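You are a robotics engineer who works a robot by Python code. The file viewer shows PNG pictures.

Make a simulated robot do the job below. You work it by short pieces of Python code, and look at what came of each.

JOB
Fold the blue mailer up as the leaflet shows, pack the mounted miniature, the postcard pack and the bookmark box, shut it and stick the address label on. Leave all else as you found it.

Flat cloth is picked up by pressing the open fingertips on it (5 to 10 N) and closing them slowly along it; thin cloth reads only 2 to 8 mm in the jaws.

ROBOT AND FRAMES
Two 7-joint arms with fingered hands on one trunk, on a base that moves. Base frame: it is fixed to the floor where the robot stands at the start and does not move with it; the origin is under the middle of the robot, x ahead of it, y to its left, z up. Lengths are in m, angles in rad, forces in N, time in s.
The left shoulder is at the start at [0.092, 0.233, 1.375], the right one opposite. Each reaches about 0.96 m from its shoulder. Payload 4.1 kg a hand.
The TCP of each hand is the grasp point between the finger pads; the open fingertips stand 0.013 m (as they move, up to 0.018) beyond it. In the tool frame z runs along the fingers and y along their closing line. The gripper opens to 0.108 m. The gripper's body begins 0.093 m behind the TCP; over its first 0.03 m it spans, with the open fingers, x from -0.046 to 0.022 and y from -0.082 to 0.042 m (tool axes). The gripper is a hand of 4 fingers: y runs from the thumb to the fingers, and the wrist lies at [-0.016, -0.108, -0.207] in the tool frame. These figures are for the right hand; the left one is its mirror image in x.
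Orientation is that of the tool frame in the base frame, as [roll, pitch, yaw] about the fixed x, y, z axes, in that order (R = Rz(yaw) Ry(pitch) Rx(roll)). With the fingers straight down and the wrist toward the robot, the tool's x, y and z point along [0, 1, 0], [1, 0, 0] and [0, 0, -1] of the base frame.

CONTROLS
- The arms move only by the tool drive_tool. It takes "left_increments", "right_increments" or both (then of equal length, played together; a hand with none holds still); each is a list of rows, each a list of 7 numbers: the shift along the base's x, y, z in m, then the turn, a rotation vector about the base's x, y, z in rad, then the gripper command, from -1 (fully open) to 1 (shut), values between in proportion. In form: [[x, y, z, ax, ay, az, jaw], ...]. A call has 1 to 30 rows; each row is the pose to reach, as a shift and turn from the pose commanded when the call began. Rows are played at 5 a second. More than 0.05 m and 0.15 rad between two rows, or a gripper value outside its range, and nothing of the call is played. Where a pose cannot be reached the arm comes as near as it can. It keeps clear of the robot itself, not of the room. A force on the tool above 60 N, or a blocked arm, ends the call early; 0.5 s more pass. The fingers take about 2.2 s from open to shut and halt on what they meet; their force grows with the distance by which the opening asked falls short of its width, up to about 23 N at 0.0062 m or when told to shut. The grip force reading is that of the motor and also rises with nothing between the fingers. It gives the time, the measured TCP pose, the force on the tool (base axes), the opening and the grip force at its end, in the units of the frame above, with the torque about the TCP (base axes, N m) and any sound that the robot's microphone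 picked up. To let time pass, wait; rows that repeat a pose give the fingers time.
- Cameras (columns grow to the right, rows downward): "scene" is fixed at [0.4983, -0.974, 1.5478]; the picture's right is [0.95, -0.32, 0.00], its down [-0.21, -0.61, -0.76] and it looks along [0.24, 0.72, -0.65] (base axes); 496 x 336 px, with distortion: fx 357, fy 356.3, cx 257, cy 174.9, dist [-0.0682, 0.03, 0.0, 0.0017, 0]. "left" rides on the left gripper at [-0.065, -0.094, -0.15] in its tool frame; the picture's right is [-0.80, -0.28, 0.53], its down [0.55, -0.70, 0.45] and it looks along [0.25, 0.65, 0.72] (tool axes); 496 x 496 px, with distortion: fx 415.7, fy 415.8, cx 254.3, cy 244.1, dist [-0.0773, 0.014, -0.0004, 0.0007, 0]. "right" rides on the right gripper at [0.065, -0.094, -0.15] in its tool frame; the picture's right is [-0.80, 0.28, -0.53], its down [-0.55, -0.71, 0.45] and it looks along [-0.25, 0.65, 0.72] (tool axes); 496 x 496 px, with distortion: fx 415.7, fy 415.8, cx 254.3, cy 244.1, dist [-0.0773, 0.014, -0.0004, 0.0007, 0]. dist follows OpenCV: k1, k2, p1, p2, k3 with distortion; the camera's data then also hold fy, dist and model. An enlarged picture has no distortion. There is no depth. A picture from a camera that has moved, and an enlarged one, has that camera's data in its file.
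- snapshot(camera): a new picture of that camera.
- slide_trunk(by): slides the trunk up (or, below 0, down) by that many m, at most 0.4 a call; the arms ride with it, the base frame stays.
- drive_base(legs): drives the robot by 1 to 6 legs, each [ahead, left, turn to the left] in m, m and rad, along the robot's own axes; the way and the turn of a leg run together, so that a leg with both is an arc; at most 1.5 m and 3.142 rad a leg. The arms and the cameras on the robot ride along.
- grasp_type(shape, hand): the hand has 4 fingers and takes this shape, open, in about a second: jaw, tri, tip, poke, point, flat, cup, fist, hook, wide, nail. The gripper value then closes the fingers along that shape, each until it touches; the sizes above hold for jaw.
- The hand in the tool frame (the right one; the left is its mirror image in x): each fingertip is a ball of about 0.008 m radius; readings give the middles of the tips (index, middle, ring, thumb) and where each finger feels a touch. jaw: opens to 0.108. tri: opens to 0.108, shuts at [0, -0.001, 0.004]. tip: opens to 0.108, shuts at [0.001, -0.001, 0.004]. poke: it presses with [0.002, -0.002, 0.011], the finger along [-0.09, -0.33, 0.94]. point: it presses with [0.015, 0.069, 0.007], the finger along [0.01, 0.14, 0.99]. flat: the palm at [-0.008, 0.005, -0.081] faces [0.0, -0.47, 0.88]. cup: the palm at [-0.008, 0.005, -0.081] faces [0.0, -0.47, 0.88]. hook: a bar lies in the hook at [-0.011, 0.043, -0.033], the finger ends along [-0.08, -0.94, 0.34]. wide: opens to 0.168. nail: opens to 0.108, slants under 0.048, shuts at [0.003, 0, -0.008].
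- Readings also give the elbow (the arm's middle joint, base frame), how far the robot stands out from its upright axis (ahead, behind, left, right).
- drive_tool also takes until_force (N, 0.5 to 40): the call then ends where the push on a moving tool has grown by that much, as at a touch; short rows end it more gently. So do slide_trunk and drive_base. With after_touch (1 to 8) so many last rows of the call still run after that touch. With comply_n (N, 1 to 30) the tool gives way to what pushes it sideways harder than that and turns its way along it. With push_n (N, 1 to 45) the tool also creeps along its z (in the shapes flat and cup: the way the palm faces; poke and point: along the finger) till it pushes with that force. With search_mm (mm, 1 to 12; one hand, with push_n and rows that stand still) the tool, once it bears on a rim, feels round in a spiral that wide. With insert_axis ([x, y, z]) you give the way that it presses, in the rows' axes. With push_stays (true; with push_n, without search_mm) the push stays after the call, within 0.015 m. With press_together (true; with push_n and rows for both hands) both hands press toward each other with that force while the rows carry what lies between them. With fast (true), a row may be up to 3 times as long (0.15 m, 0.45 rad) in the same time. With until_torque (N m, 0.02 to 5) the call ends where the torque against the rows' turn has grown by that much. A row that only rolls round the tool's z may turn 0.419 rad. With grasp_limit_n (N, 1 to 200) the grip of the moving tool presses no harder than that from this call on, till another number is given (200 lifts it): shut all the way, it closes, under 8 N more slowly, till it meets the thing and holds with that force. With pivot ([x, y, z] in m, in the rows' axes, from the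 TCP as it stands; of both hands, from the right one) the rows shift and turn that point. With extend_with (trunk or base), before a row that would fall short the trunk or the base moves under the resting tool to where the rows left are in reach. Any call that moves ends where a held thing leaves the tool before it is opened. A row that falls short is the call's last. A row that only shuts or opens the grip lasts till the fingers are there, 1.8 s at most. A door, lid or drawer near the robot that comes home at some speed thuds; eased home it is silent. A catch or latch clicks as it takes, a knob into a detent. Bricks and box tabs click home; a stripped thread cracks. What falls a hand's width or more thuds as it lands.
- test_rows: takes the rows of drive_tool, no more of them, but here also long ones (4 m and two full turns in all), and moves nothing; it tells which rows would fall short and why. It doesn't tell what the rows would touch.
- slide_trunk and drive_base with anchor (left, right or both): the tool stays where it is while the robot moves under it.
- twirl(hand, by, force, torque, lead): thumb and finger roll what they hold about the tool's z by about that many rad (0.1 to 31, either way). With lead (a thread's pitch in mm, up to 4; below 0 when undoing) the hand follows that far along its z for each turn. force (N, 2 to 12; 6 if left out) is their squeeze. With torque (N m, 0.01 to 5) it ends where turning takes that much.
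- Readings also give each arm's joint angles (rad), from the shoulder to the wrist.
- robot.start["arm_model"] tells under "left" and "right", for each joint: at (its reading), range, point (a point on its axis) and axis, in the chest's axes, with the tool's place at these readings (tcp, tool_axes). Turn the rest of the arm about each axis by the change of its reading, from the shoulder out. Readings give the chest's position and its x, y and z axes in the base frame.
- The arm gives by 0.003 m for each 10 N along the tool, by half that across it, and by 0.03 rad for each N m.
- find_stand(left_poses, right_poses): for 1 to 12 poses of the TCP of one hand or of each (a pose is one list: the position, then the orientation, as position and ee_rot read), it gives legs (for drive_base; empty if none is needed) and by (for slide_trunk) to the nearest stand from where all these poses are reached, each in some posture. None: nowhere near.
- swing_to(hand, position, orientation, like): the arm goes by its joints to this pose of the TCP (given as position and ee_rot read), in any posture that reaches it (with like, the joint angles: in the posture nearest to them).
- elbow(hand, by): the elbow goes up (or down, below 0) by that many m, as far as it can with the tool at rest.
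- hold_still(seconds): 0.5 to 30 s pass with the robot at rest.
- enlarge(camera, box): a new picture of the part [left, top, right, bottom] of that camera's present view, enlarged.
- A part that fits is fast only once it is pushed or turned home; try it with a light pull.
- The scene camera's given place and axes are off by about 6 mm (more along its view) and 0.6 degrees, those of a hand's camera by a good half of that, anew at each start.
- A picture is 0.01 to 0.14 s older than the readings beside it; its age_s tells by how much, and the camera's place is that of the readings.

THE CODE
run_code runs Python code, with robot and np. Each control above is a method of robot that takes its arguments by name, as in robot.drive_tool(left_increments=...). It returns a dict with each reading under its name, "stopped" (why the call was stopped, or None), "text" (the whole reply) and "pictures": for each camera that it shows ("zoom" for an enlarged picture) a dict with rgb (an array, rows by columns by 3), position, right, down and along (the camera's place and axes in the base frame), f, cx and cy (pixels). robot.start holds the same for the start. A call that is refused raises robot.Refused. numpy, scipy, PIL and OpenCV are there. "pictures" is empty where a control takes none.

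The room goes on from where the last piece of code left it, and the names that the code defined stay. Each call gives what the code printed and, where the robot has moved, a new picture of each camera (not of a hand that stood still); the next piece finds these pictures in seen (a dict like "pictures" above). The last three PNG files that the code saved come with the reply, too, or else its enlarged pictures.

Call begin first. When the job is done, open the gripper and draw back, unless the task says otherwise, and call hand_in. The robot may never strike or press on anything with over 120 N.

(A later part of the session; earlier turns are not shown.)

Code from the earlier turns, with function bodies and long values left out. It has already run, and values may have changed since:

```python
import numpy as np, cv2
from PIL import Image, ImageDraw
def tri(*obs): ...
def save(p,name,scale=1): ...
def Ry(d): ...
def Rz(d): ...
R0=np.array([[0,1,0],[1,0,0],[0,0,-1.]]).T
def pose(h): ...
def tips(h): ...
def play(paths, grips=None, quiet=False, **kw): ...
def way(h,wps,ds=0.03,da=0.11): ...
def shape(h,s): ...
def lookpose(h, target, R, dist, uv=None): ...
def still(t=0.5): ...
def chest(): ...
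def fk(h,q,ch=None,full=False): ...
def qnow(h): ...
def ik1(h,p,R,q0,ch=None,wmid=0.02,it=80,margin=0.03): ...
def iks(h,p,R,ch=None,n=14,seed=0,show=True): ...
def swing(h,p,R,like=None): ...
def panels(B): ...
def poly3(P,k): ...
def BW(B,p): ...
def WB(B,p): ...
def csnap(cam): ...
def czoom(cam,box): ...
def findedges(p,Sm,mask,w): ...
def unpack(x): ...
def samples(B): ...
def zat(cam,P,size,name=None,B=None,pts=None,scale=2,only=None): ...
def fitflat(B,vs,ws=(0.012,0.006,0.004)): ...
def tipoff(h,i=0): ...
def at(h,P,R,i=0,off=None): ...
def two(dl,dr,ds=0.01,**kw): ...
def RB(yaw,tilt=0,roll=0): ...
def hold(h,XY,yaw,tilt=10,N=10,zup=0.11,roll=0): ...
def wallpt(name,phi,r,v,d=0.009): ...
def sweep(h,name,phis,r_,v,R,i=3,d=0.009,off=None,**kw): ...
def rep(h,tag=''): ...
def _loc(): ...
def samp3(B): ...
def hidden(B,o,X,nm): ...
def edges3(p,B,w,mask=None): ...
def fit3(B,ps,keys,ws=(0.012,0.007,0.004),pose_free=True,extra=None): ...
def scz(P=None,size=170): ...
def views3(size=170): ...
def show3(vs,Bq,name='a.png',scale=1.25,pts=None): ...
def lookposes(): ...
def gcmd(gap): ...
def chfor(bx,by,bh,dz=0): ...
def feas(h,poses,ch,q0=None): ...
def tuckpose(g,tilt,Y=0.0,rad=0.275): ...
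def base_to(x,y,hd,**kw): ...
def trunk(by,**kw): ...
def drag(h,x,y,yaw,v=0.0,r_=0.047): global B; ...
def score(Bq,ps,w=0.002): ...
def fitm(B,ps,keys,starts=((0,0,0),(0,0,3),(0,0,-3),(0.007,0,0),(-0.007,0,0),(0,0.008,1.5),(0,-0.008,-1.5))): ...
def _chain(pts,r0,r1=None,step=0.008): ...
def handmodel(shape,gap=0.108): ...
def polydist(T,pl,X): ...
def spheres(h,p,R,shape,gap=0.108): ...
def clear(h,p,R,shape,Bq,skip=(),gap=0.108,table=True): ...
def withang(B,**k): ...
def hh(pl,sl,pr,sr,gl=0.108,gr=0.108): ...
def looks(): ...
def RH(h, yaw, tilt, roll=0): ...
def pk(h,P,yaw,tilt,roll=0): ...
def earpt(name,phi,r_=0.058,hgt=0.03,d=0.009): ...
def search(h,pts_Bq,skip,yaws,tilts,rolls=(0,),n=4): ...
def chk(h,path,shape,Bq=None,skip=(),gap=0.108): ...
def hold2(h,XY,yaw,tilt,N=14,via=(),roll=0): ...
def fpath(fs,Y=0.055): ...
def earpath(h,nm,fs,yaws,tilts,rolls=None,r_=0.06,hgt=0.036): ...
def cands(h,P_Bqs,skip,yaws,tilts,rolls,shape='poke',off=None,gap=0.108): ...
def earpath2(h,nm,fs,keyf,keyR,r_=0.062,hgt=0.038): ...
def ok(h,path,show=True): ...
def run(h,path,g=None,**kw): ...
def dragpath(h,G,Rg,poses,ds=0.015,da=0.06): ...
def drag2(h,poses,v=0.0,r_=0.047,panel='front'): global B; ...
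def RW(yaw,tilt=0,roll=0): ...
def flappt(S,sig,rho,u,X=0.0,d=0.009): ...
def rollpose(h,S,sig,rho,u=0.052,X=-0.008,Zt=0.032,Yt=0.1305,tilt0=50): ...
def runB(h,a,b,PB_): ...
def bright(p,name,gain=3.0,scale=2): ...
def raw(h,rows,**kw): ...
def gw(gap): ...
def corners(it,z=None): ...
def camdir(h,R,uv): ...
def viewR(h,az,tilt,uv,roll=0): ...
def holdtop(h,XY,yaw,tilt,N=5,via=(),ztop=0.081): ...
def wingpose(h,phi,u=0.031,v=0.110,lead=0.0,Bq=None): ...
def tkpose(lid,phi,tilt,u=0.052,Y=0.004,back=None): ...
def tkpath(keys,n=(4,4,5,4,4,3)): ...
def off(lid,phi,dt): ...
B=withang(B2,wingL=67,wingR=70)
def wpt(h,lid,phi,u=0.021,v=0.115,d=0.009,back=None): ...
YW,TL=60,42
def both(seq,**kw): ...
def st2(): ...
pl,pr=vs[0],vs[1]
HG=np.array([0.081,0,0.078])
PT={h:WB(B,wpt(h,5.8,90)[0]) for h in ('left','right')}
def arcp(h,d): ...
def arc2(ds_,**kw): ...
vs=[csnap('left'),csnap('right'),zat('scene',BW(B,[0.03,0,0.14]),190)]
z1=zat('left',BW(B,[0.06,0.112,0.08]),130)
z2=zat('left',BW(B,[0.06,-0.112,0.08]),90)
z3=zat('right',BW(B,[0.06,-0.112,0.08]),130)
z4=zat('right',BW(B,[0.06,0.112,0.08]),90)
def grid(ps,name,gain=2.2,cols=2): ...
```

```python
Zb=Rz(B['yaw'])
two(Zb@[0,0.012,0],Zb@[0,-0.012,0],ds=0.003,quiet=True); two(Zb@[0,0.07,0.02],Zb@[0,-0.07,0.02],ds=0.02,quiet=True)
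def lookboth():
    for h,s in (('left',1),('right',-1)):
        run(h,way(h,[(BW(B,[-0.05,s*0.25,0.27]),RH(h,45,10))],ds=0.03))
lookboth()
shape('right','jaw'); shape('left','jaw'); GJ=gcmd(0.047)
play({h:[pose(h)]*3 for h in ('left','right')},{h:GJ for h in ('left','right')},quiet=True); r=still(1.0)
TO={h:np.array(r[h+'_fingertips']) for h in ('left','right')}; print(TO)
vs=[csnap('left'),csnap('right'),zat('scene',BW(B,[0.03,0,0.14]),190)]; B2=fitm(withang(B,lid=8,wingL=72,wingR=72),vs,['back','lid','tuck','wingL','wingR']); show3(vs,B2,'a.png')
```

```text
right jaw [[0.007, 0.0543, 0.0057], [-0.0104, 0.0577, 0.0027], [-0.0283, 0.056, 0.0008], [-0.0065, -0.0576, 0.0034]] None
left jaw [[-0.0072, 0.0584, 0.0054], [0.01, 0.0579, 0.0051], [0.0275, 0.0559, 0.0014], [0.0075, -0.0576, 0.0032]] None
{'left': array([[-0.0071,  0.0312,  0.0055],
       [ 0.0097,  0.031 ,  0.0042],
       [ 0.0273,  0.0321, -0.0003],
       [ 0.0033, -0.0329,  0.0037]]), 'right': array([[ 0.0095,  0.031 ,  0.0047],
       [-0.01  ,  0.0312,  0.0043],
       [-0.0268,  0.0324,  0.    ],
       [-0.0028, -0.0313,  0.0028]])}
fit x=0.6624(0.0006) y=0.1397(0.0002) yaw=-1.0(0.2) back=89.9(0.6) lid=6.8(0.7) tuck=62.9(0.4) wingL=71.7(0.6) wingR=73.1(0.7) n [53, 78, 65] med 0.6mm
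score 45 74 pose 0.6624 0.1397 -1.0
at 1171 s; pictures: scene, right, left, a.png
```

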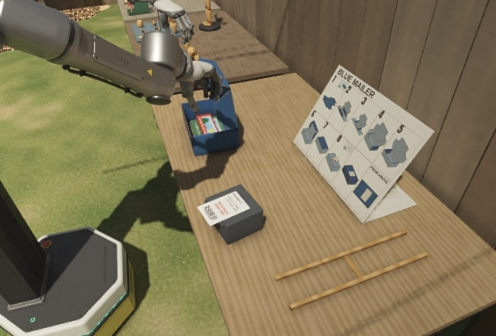

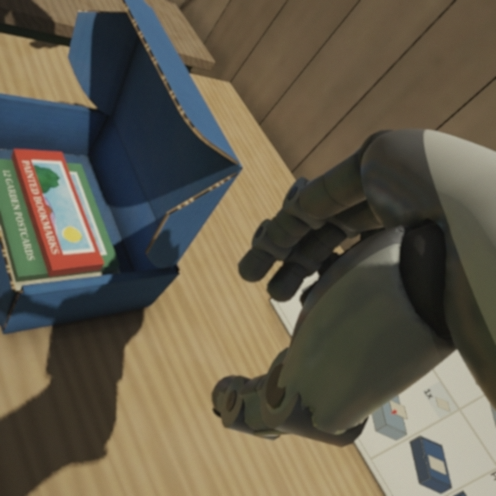

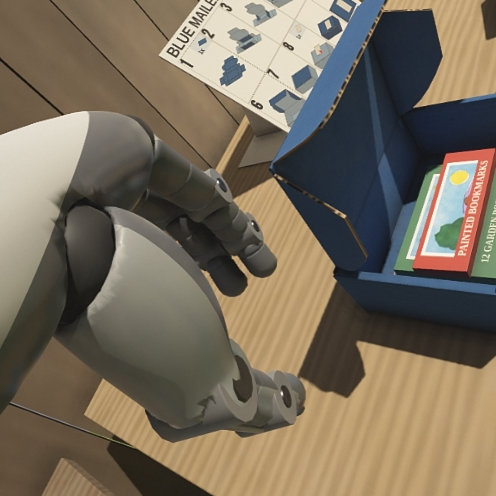

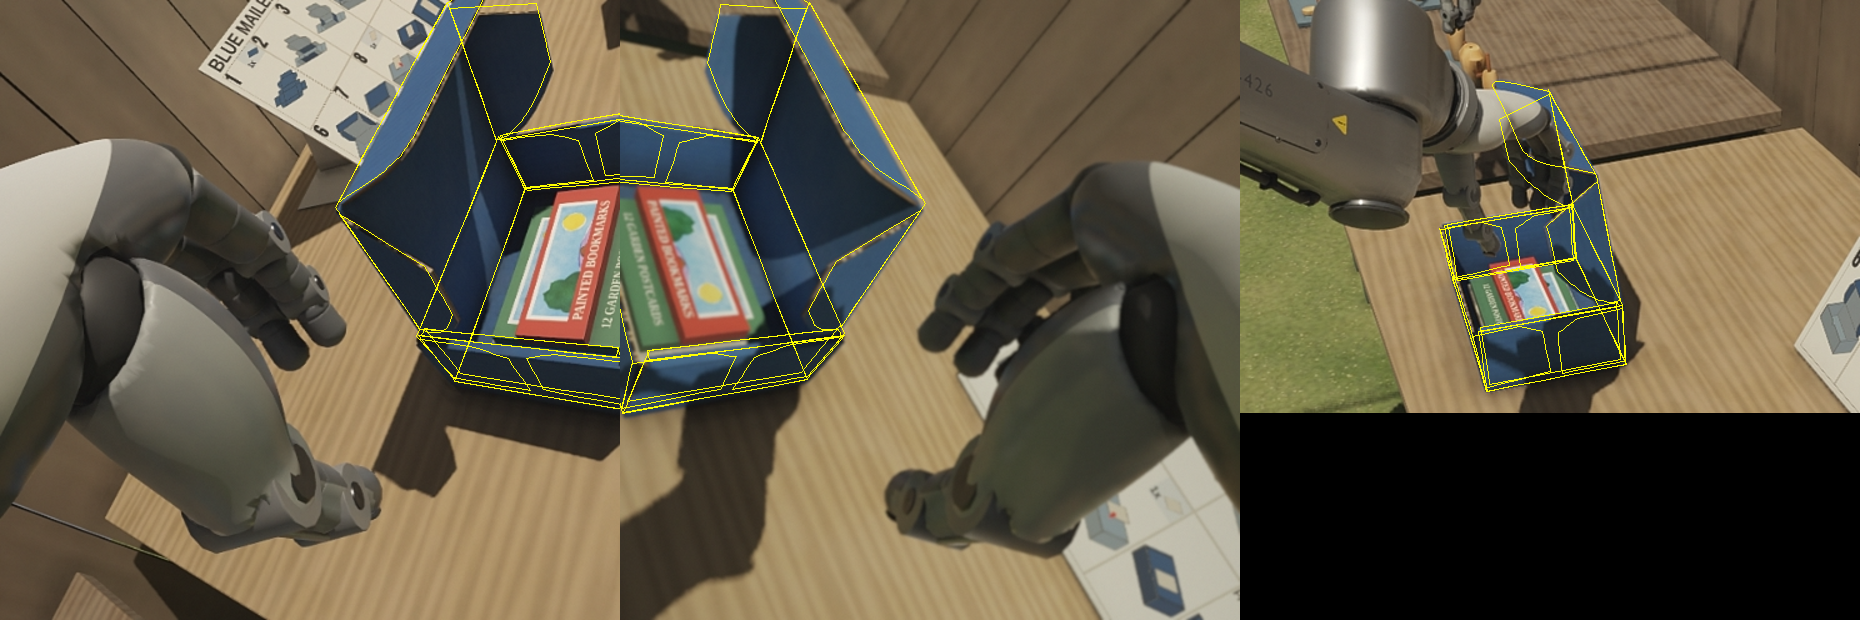

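```python
B=dict(B2); B['ang']['back']=89
HG=np.array([0.080,0,0.079])
def jpose(h,dl,t,Yt=0.1185,dn=0.009,v=0.104,yin=39):
    s=1 if h=='left' else -1
    Rl=Ry(-t)@Rz(-s*yin)@R0
    ti,th=Rl@TO[h][0],Rl@TO[h][3]
    nrm=np.array([np.cos(np.radians(dl)),0,np.sin(np.radians(dl))]); rad=np.array([-nrm[2],0,nrm[0]])
    p=HG+nrm*(dn-ti@nrm)+rad*(v-th@rad)+np.array([0,s*Yt-th[1],0])
    return BW(B,p),Rz(B['yaw'])@Rl
tof=lambda dl: max(0,dl-6)*42/54
for dl in (6,20,35,50,61):
    o=[]
    for h in ('left','right'):
        p,R=jpose(h,dl,tof(dl)); Bq=withang(B,lid=dl+1,wingL=92,wingR=92)
        o.append((WB(B,p+TO[h]@R.T)[[0,3]].round(3).tolist(),clear(h,p,R,'jaw',Bq,skip=[('itip','lid'),('ttip','wingL'),('ttip','wingR')],gap=0.047),feas(h,[(p,R)],chest(),qnow(h))))
    print(dl,o[0],o[1][1:],hh(jpose('left',dl,tof(dl)),'jaw',jpose('right',dl,tof(dl)),'jaw',0.047,0.047))
APP={}
for h in ('left','right'):
    s=1 if h=='left' else -1
    a=jpose(h,6,0,Yt=0.142,dn=0.02); a1=jpose(h,6,0,Yt=0.20,dn=0.02,v=0.12)
    APP[h]=way(h,[(a1[0]+[-0.02,s*0.02,0.04],a1[1]),a1,a],ds=0.02)
    print(h,chk(h,APP[h],'jaw',gap=0.047),ok(h,APP[h]+[jpose(h,d,tof(d)) for d in np.arange(6,62,5.)]))
```

```text
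6 ([[0.079, 0.07, 0.177], [0.035, 0.118, 0.179]], (0.0019, 'th', 'wingL'), ['0.80/j3']) ((0.0032, 'th', 'wingR'), ['0.26/j3']) 0.1092
20 ([[0.056, 0.07, 0.172], [0.013, 0.118, 0.165]], (0.0018, 'th', 'wingL'), ['--']) ((0.0032, 'th', 'wingR'), ['0.80/j3']) 0.1092
35 ([[0.034, 0.07, 0.16], [-0.007, 0.118, 0.145]], (0.0018, 'th', 'wingL'), ['--']) ((0.0031, 'th', 'wingR'), ['0.90/j4']) 0.1092
50 ([[0.016, 0.07, 0.144], [-0.02, 0.118, 0.121]], (0.0017, 'th', 'wingL'), ['--']) ((0.003, 'th', 'wingR'), ['0.92/j4']) 0.1092
61 ([[0.007, 0.07, 0.13], [-0.026, 0.118, 0.102]], (0.0016, 'th', 'wingL'), ['0.11/j5']) ((0.003, 'th', 'wingR'), ['0.99/j4']) 0.1092
NOT OK: left hand would fall short: row 23 (row 23: joint 3, 5 at its end (1 is at the shoulder); short by 0.009 m and 0.07 rad; another posture of the arm reaches the last pose; with extend_with the robot looks for a place from which the rows are in reach)
left fingertips at the last pose, as now bent (base frame): [[0.669, 0.209, 0.951], [0.678, 0.223, 0.959], [0.683, 0.236, 0.97], [0.638, 0.258, 0.924]]
left (0.0093, 'itip', 'lid') False
right (0.0109, 'itip', 'lid') True
at 1171 s; pictures: scene
```

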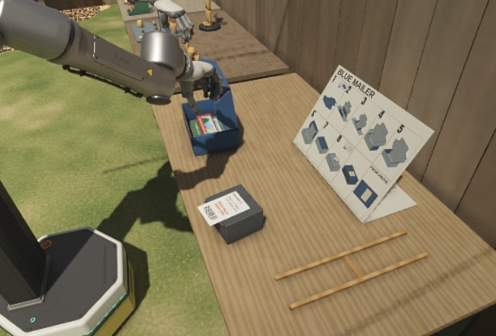

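```python
print(qnow('left'),qnow('right'))
Pf=np.array([0.45,0.40,1.14]); Rf=RW(-25,15)
run('left',way('left',[(Pf,Rf)]),GJ); still(0.5); print(qnow('left'))
sol=iks('left',Pf,Rf,chest())
```

```text
[ 1.897  1.164 -2.323  1.895  2.049  0.012 -0.185] [ 1.602  1.237 -2.1    1.703 -0.237  0.138  1.925]
NOT OK: left hand would fall short: row 3, 4, 5, 6 (row 3: joint 3, 5 at its end (1 is at the shoulder); short by 0.007 m and 0.017 rad; another posture of the arm reaches the last pose; with extend_with the robot looks for a place from which the rows are in reach)
left fingertips at the last pose, as now bent (base frame): [[0.475, 0.38, 1.144], [0.482, 0.396, 1.144], [0.489, 0.412, 1.149], [0.424, 0.416, 1.129]]
Traceback (most recent call last):
  File "code178", line 3, in <module>
    run('left',way('left',[(Pf,Rf)]),GJ); still(0.5); print(qnow('left'))
    ~~~^^^^^^^^^^^^^^^^^^^^^^^^^^^^^^^^^
  File "code77", line 10, in run
    if not ok(h,path): raise RuntimeError('path not in reach')
                       ^^^^^^^^^^^^^^^^^^^^^^^^^^^^^^^^^^^^^^^
RuntimeError: path not in reach
at 1171 s; pictures: scene
```

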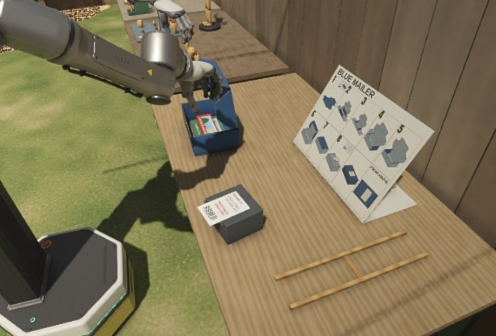

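```python
q0=qnow('left'); pL,RL=pose('left'); pT=pL+np.array([-0.04,0.02,0.03])
q1,e=ik1('left',pT,RL,np.array([1.6,1.2,-2.1,1.8,0.0,0.05,1.6]),chest()); print(q1,e)
print([fk('left',q0+(q1-q0)*s)[0].round(3).tolist() for s in np.linspace(0,1,6)])
dev=max(np.linalg.norm(fk('left',q0+(q1-q0)*s)[0]-(pL+(pT-pL)*s)) for s in np.linspace(0,1,11)); print(dev)
if e<0.003 and dev<0.07:
    swing('left',pT,RL,like=q1); still(0.5)
h='left'; s=1
a=jpose(h,6,0,Yt=0.142,dn=0.02); a1=jpose(h,6,0,Yt=0.20,dn=0.02,v=0.12)
APP[h]=way(h,[(a1[0]+[-0.02,s*0.02,0.04],a1[1]),a1,a],ds=0.02)
print(h,chk(h,APP[h],'jaw',gap=0.047),ok(h,APP[h]+[jpose(h,d,tof(d)) for d in np.arange(6,62,5.)]))
```

```text
[ 1.6659  1.3921 -2.1467  1.7809 -0.3097  0.2139  1.9359] 4.134221838735027e-16
[[0.618, 0.392, 1.095], [0.642, 0.394, 1.12], [0.647, 0.39, 1.141], [0.635, 0.386, 1.151], [0.611, 0.39, 1.144], [0.582, 0.409, 1.121]]
0.059099830398982284
t=1174.6 stop=None
  l p=[0.5823 0.409  1.1225] e=[170.6  -0.2  43.6] F=[-0.9  0.3  0.3] gap=0.0448 gf=0.0
[ 1.656  1.433 -1.965  2.056  1.454 -0.232  0.234]
left (0.0093, 'itip', 'lid') True
at 1175 s; pictures: scene, left
```

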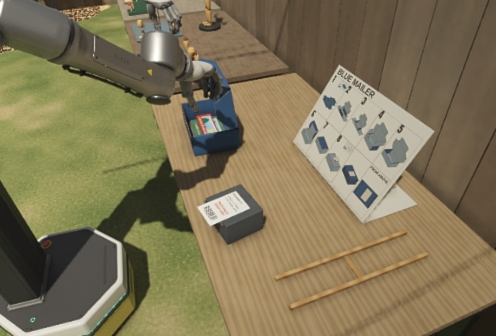

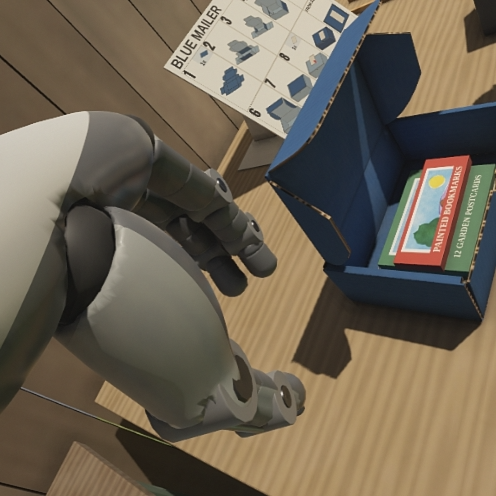

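```python
HS=('left','right')
for h in HS: run(h,APP[h],GJ)
still(0.5)
def jrun(seq,**kw):
    paths={h:[jpose(h,dl,tof(dl),Yt=Yt+DY[h],dn=dn) for dl,Yt,dn in seq] for h in HS}
    for h in HS:
        if not ok(h,paths[h]): raise RuntimeError('reach')
    return play(paths,{h:GJ for h in HS},quiet=True,**kw)
DY={'left':0.0,'right':0.0}
def st3():
    r=still(0.7)
    for h in HS: print(h,'idx,th',WB(B,tips(h)[[0,3]]).round(4).tolist(),'F',np.array(r[h+'_mean force'])@Rz(B['yaw']),r.get(h+'_touch'))
    return r
st3()
jrun([(6,0.137,0.017),(6,0.132,0.014),(6,0.127,0.012),(6,0.122,0.010),(6,0.118,0.009)]); st3()
vs=[csnap('left'),csnap('right'),zat('scene',BW(B,[0.03,0,0.14]),190)]; show3(vs,withang(B,wingL=92,wingR=92),'a.png')
```

```text
left idx,th [[0.089, 0.0942, 0.177], [0.0457, 0.1425, 0.1788]] F [ 0.0831 -0.1886  0.06  ] None
right idx,th [[0.0895, -0.0924, 0.1799], [0.0494, -0.1414, 0.1814]] F [ 0.009   0.0602 -0.01  ] None
left idx,th [[0.0804, 0.0691, 0.1783], [0.0381, 0.1174, 0.1805]] F [-0.2565  2.196  -0.33  ] [None, None, None, [-0.0019, -0.0263, 0.0032]]
right idx,th [[0.0812, -0.0711, 0.1772], [0.0406, -0.1193, 0.1799]] F [ 0.0836 -1.4188 -0.14  ] [None, None, None, [0.0031, -0.0269, 0.002]]
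at 1186 s; pictures: scene, right, left, a.png
```

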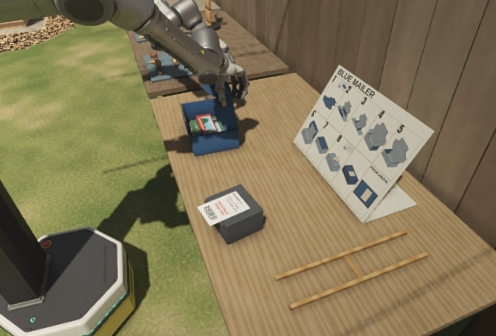

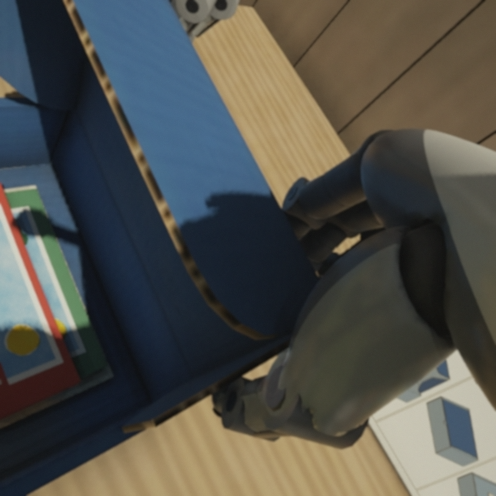

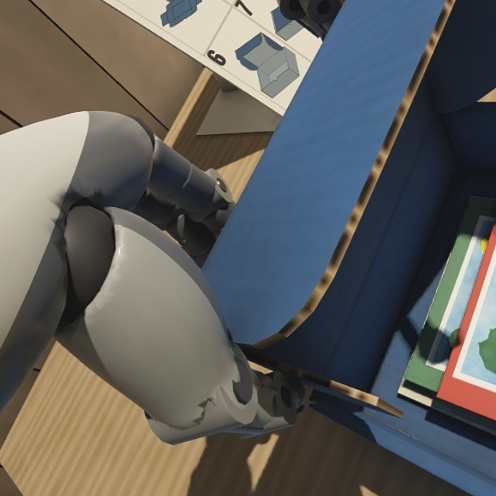

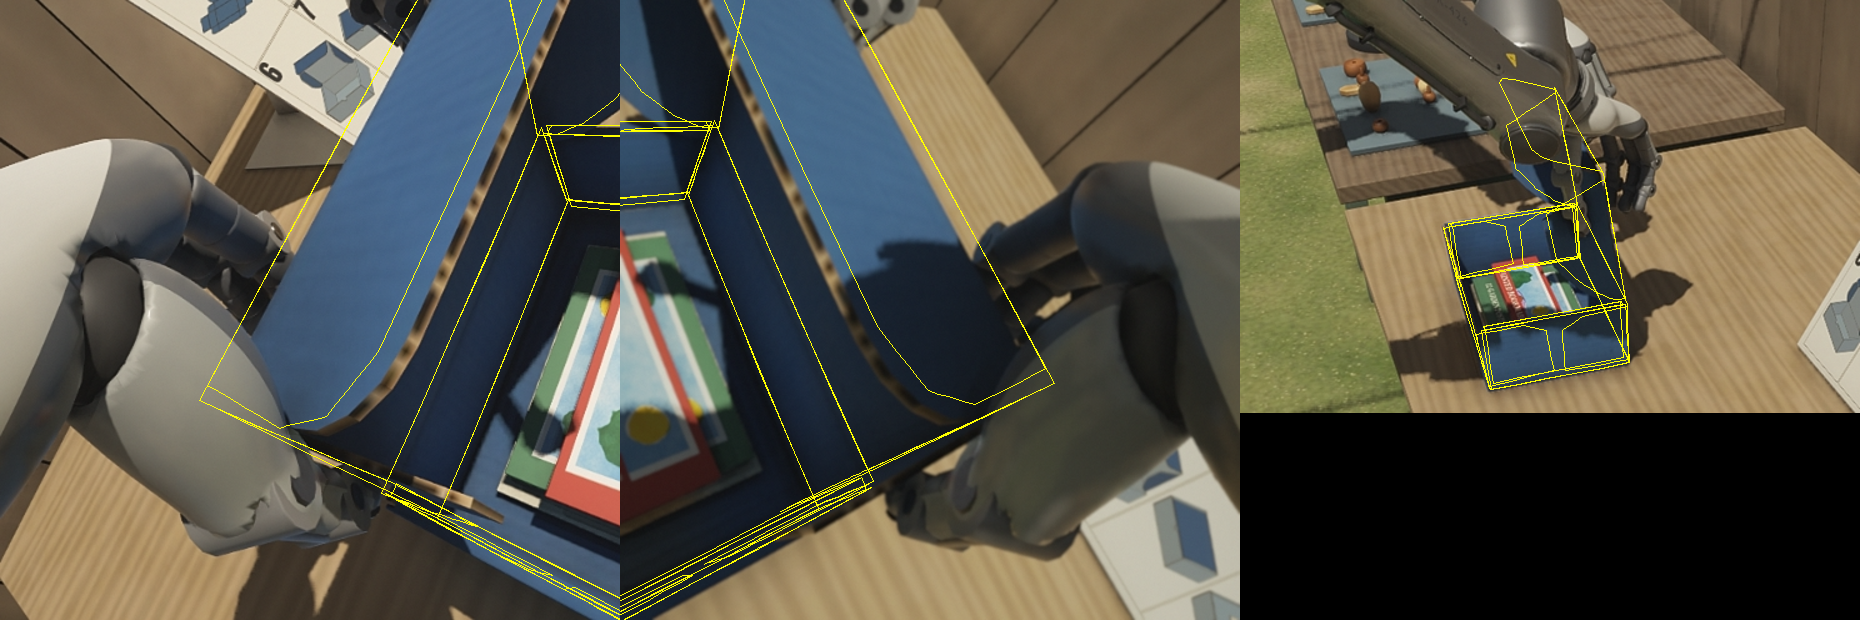

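```python
DY={'left':0.0005,'right':-0.003}
jrun([(6,0.118,0.009),(8,0.118,0.009)]); st3()
r=jrun([(d,0.118,0.009) for d in np.arange(10,33,2.0)]); st3()
vs=[csnap('left'),csnap('right'),zat('scene',BW(B,[0.03,0,0.12]),170)]; show3(vs,withang(B,wingL=92,wingR=92,lid=33),'a.png')
```

```text
left idx,th [[0.0758, 0.0714, 0.1765], [0.0323, 0.1184, 0.1766]] F [0.589 1.87  0.14 ] [None, None, None, [-0.0025, -0.0265, 0.0033]]
right idx,th [[0.0737, -0.0662, 0.1769], [0.033, -0.1159, 0.1767]] F [ 0.0286 -1.1197  0.    ] [None, None, None, [0.0029, -0.0265, 0.0038]]
left idx,th [[0.0338, 0.0678, 0.163], [-0.0051, 0.1169, 0.1515]] F [0.6058 1.4603 2.07  ] [[-0.012, 0.0257, 0.005], None, None, [-0.0029, -0.0253, 0.002]]
right idx,th [[0.0372, -0.0656, 0.1626], [-0.0022, -0.1146, 0.1496]] F [-0.7953 -1.4934  0.92  ] [None, None, None, [0.003, -0.0271, 0.0027]]
at 1191 s; pictures: scene, right, left, a.png
```

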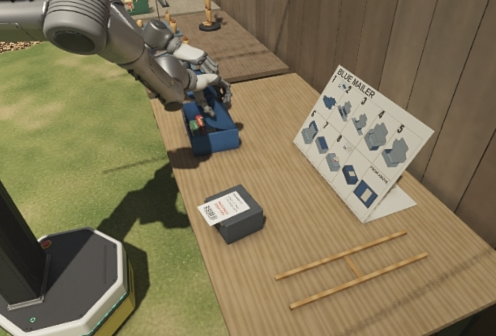

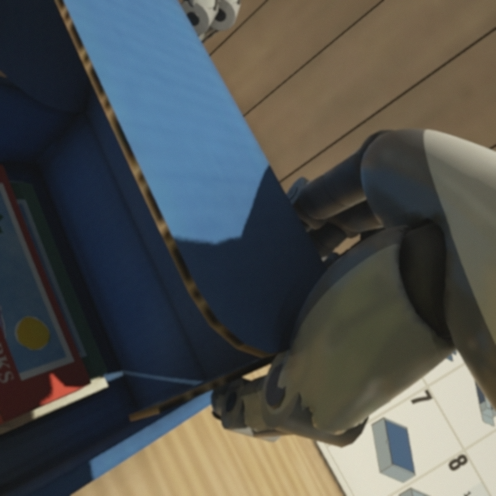

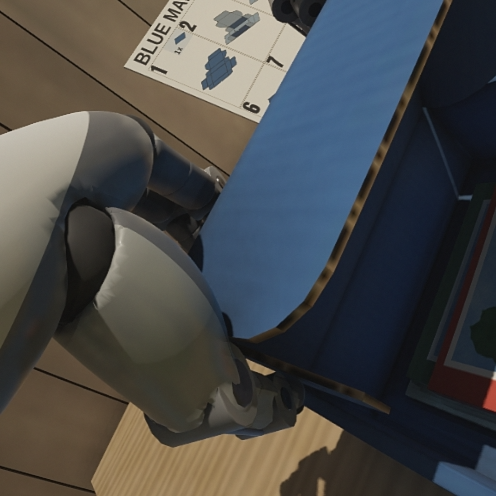

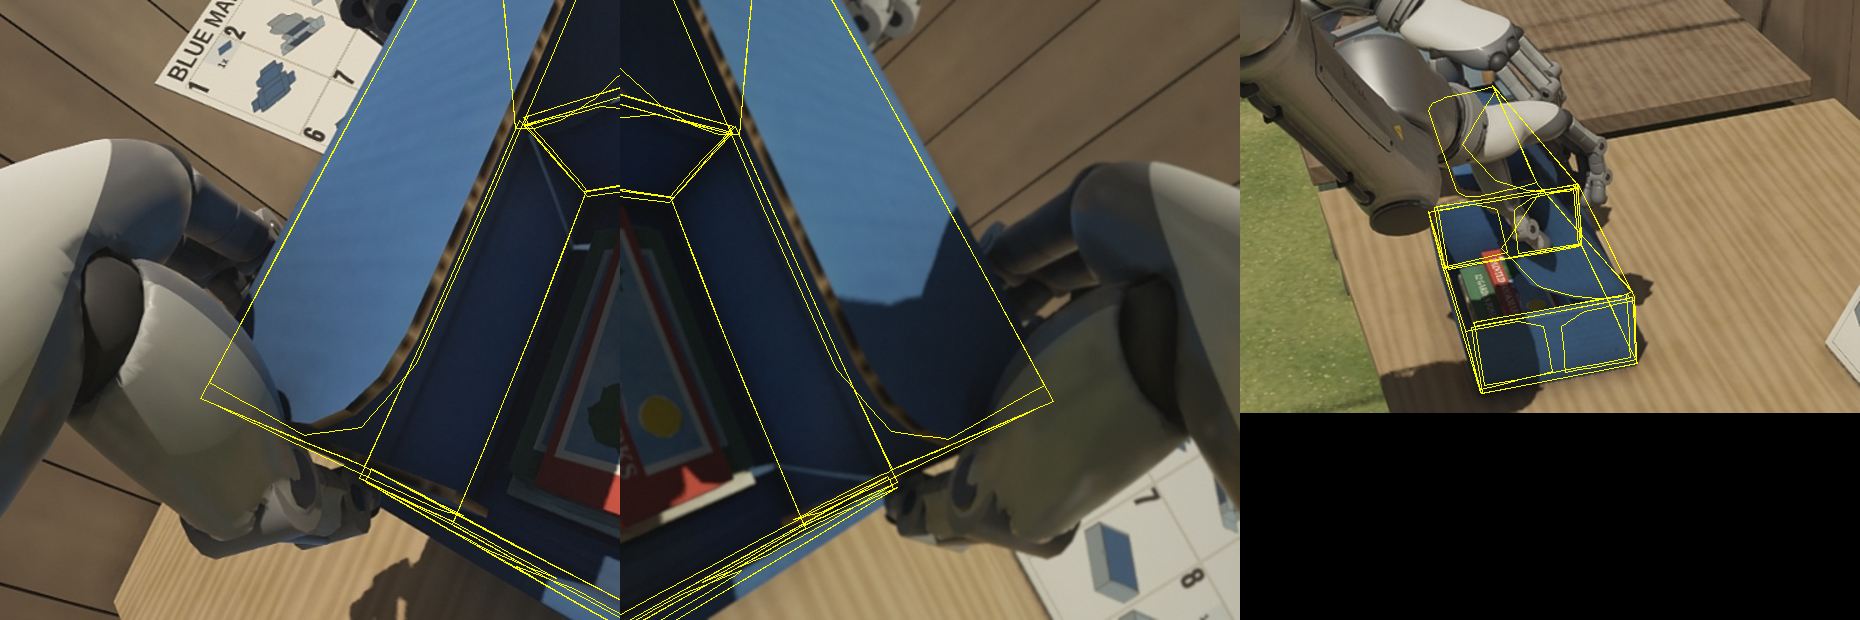

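```python
r=jrun([(d,0.118,0.009) for d in np.arange(34,47,2.0)]); st3()
r=jrun([(d,0.119,0.009) for d in np.arange(48,63,2.0)]); st3()
vs=[csnap('left'),csnap('right'),zat('scene',BW(B,[0.03,0,0.10]),150)]; show3(vs,withang(B,wingL=90,wingR=90,lid=63),'a.png'); save(vs[2],'b.png',2)
```

```text
left idx,th [[0.0195, 0.0684, 0.1499], [-0.0165, 0.1169, 0.1301]] F [0.1692 1.253  1.12  ] [[-0.0127, 0.0267, 0.0048], None, None, [-0.0017, -0.0258, 0.0027]]
right idx,th [[0.0202, -0.0655, 0.1503], [-0.0169, -0.1138, 0.1308]] F [ 0.6587 -1.7193  1.11  ] [[0.0128, 0.0261, 0.0052], None, None, [0.0027, -0.0273, 0.0025]]
left idx,th [[0.0038, 0.0707, 0.1285], [-0.0265, 0.119, 0.1005]] F [0.1224 1.6623 2.63  ] [[-0.0117, 0.0269, 0.0061], None, None, [-0.0032, -0.0271, 0.003]]
right idx,th [[0.0062, -0.0686, 0.1285], [-0.0246, -0.1171, 0.1013]] F [-0.8938 -1.5851 -0.32  ] [None, None, None, [0.0028, -0.0275, 0.0028]]
at 1196 s; pictures: scene, right, left, a.png, b.png
```

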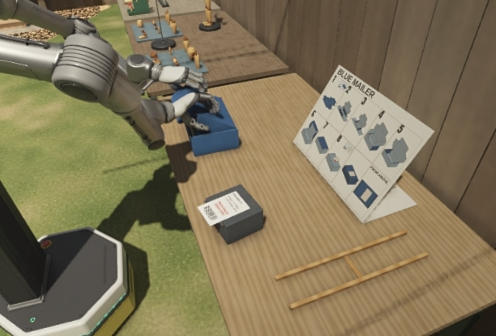

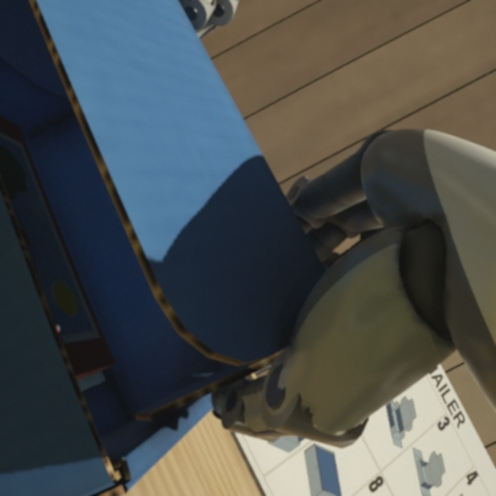

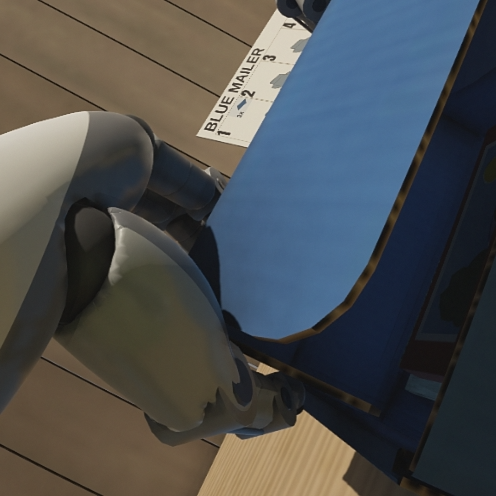

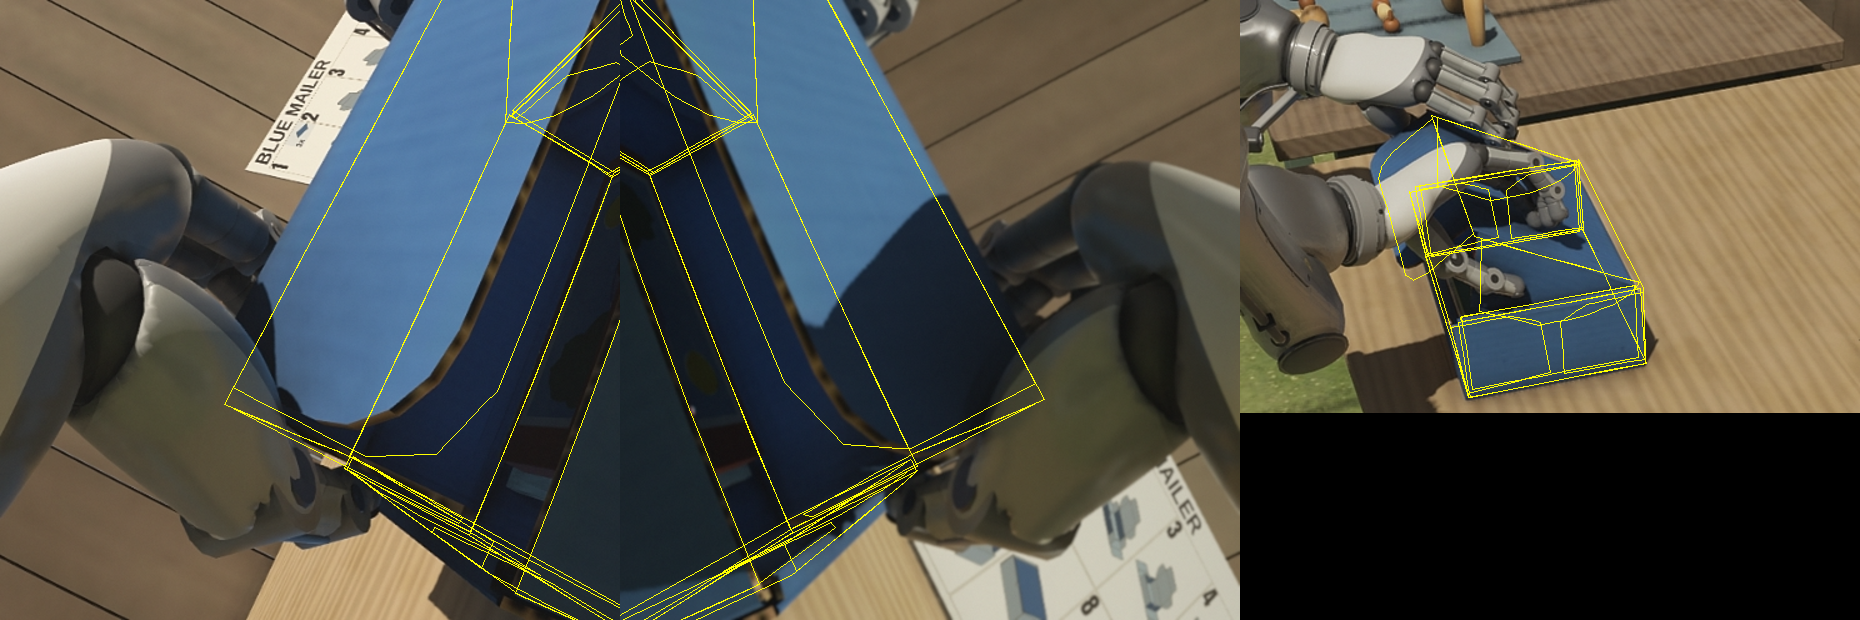

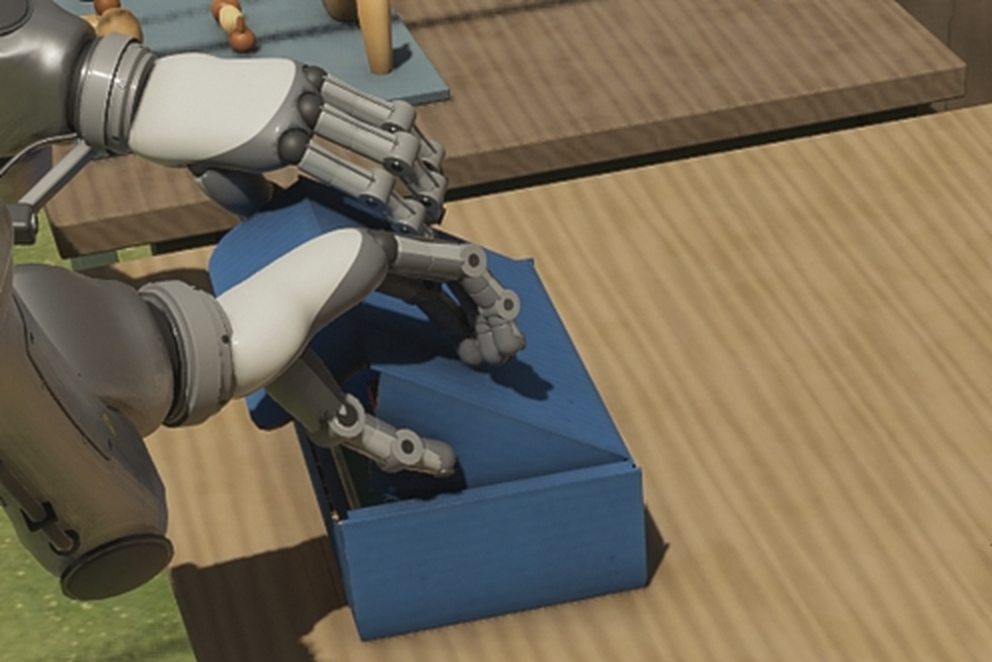

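```python
jrun([(62,0.124,0.009),(62,0.130,0.009),(61,0.133,0.009)])
jrun([(d,0.133,0.009) for d in (58,55,52,49,46)]); st3()
jrun([(43,0.134,0.01),(40,0.135,0.012),(37,0.137,0.015),(35,0.14,0.02)]); st3()
jrun([(35,0.155,0.025),(35,0.18,0.03),(35,0.205,0.03)])
for h,s in (('left',1),('right',-1)):
    run(h,way(h,[(BW(B,[-0.03,s*0.25,0.21]),RH(h,50,15))],ds=0.025),GJ)
still(0.8)
vs=[csnap('left'),csnap('right'),zat('scene',BW(B,[0.03,0,0.10]),150)]; B2=fitm(withang(B,lid=45,wingL=89,wingR=89),vs,['front','back','lid','tuck']); show3(vs,B2,'a.png')
```

```text
left idx,th [[0.0181, 0.0855, 0.146], [-0.0181, 0.1342, 0.1262]] F [-0.1183 -0.102   0.43  ] None
right idx,th [[0.0223, -0.0832, 0.1496], [-0.0138, -0.1307, 0.1303]] F [-0.3875 -0.1565 -0.08  ] None
left idx,th [[0.0444, 0.0906, 0.1678], [0.0056, 0.1392, 0.1538]] F [-0.1885 -0.0931 -0.13  ] None
right idx,th [[0.0426, -0.0883, 0.1659], [0.0041, -0.1359, 0.1522]] F [-0.2121  0.1265  0.1   ] None
fit x=0.6583(0.0003) y=0.1352(0.0003) yaw=0.1(0.2) front=93.1(1.2) back=93.4(0.3) lid=45.0(0.5) tuck=57.3(1.9) n [32, 69, 59] med 0.6mm
score 33 61 pose 0.6583 0.1352 0.1
at 1208 s; pictures: scene, right, left, a.png
```

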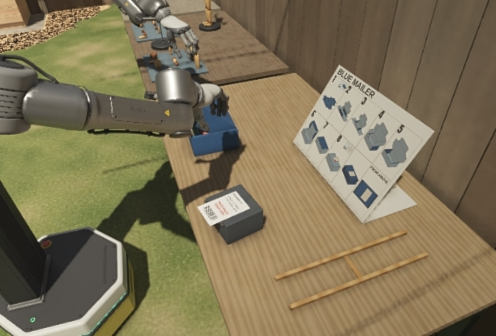

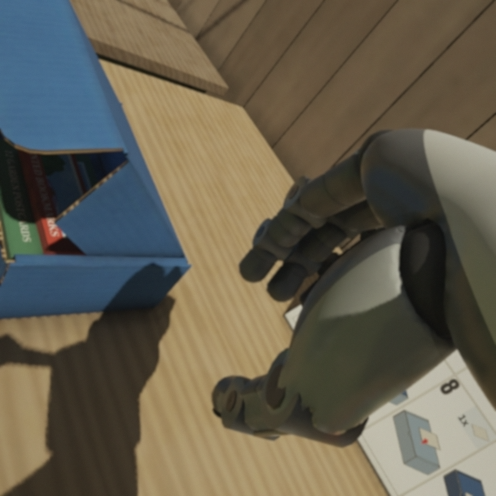

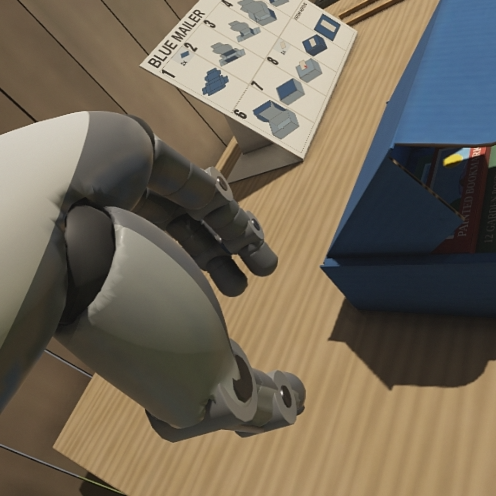

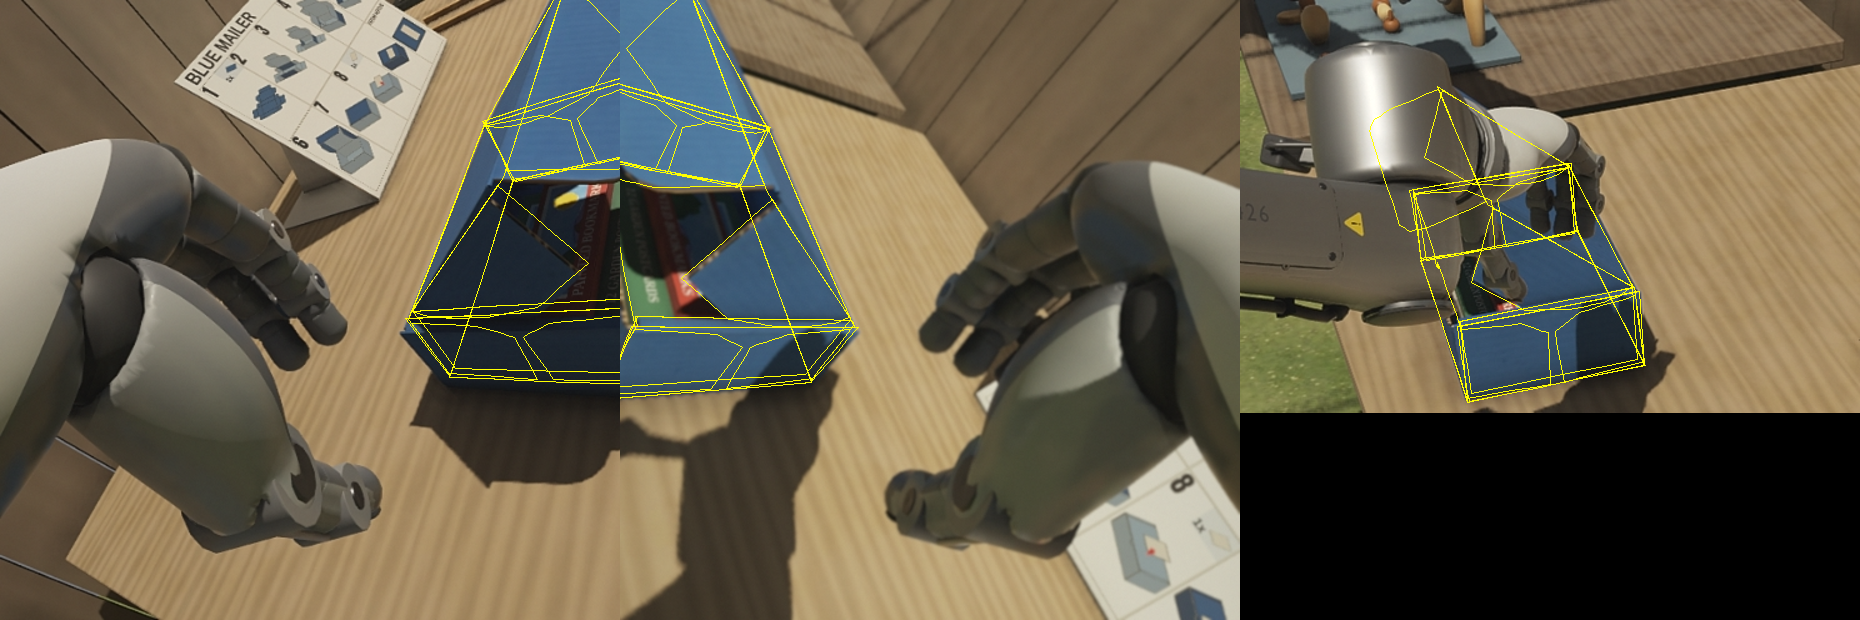

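```python
R_,yw,el=viewR('left',B['yaw']-55,10,(380,200)); p_=lookpose('left',BW(B,[-0.02,0,0.09]),R_,0.47,(380,200)); VL4=(p_,R_)
R2,yw2,el2=viewR('right',B['yaw']+50,15,(110,230)); p2=lookpose('right',BW(B,[-0.02,0,0.09]),R2,0.47,(110,230)); VR4=(p2,R2)
print(WB(B,p_),yw,WB(B,p2),yw2)
run('left',way('left',[VL4]),GJ); run('right',way('right',[VR4]),GJ); still(0.8)
vs=[csnap('left'),csnap('right'),zat('scene',BW(B,[0.0,0,0.10]),150)]; B2=fitm(withang(dict(B,x=0.66,y=0.138,yaw=-0.5),lid=48,back=90,tuck=60,wingL=89,wingR=89),vs,['front','back','lid','tuck']); show3(vs,B2,'a.png')
zl=zat('left',BW(B,[-0.02,0,0.09]),280,'b.png',scale=2); zr=zat('right',BW(B,[-0.02,0,0.09]),280,'c.png',scale=2)
```

```text
[-0.0943  0.2326  0.2759] -52.23956408458358 [-0.1087 -0.2185  0.2841] 45.677926062821335
fit x=0.6606(0.0002) y=0.1365(0.0003) yaw=-0.4(0.1) front=86.1(0.2) back=94.4(0.2) lid=41.6(0.4) tuck=64.2(0.7) n [81, 103, 97] med 0.6mm
score 45 93 pose 0.6606 0.1365 -0.4
at 1212 s; pictures: scene, right, left, a.png, b.png, c.png
```

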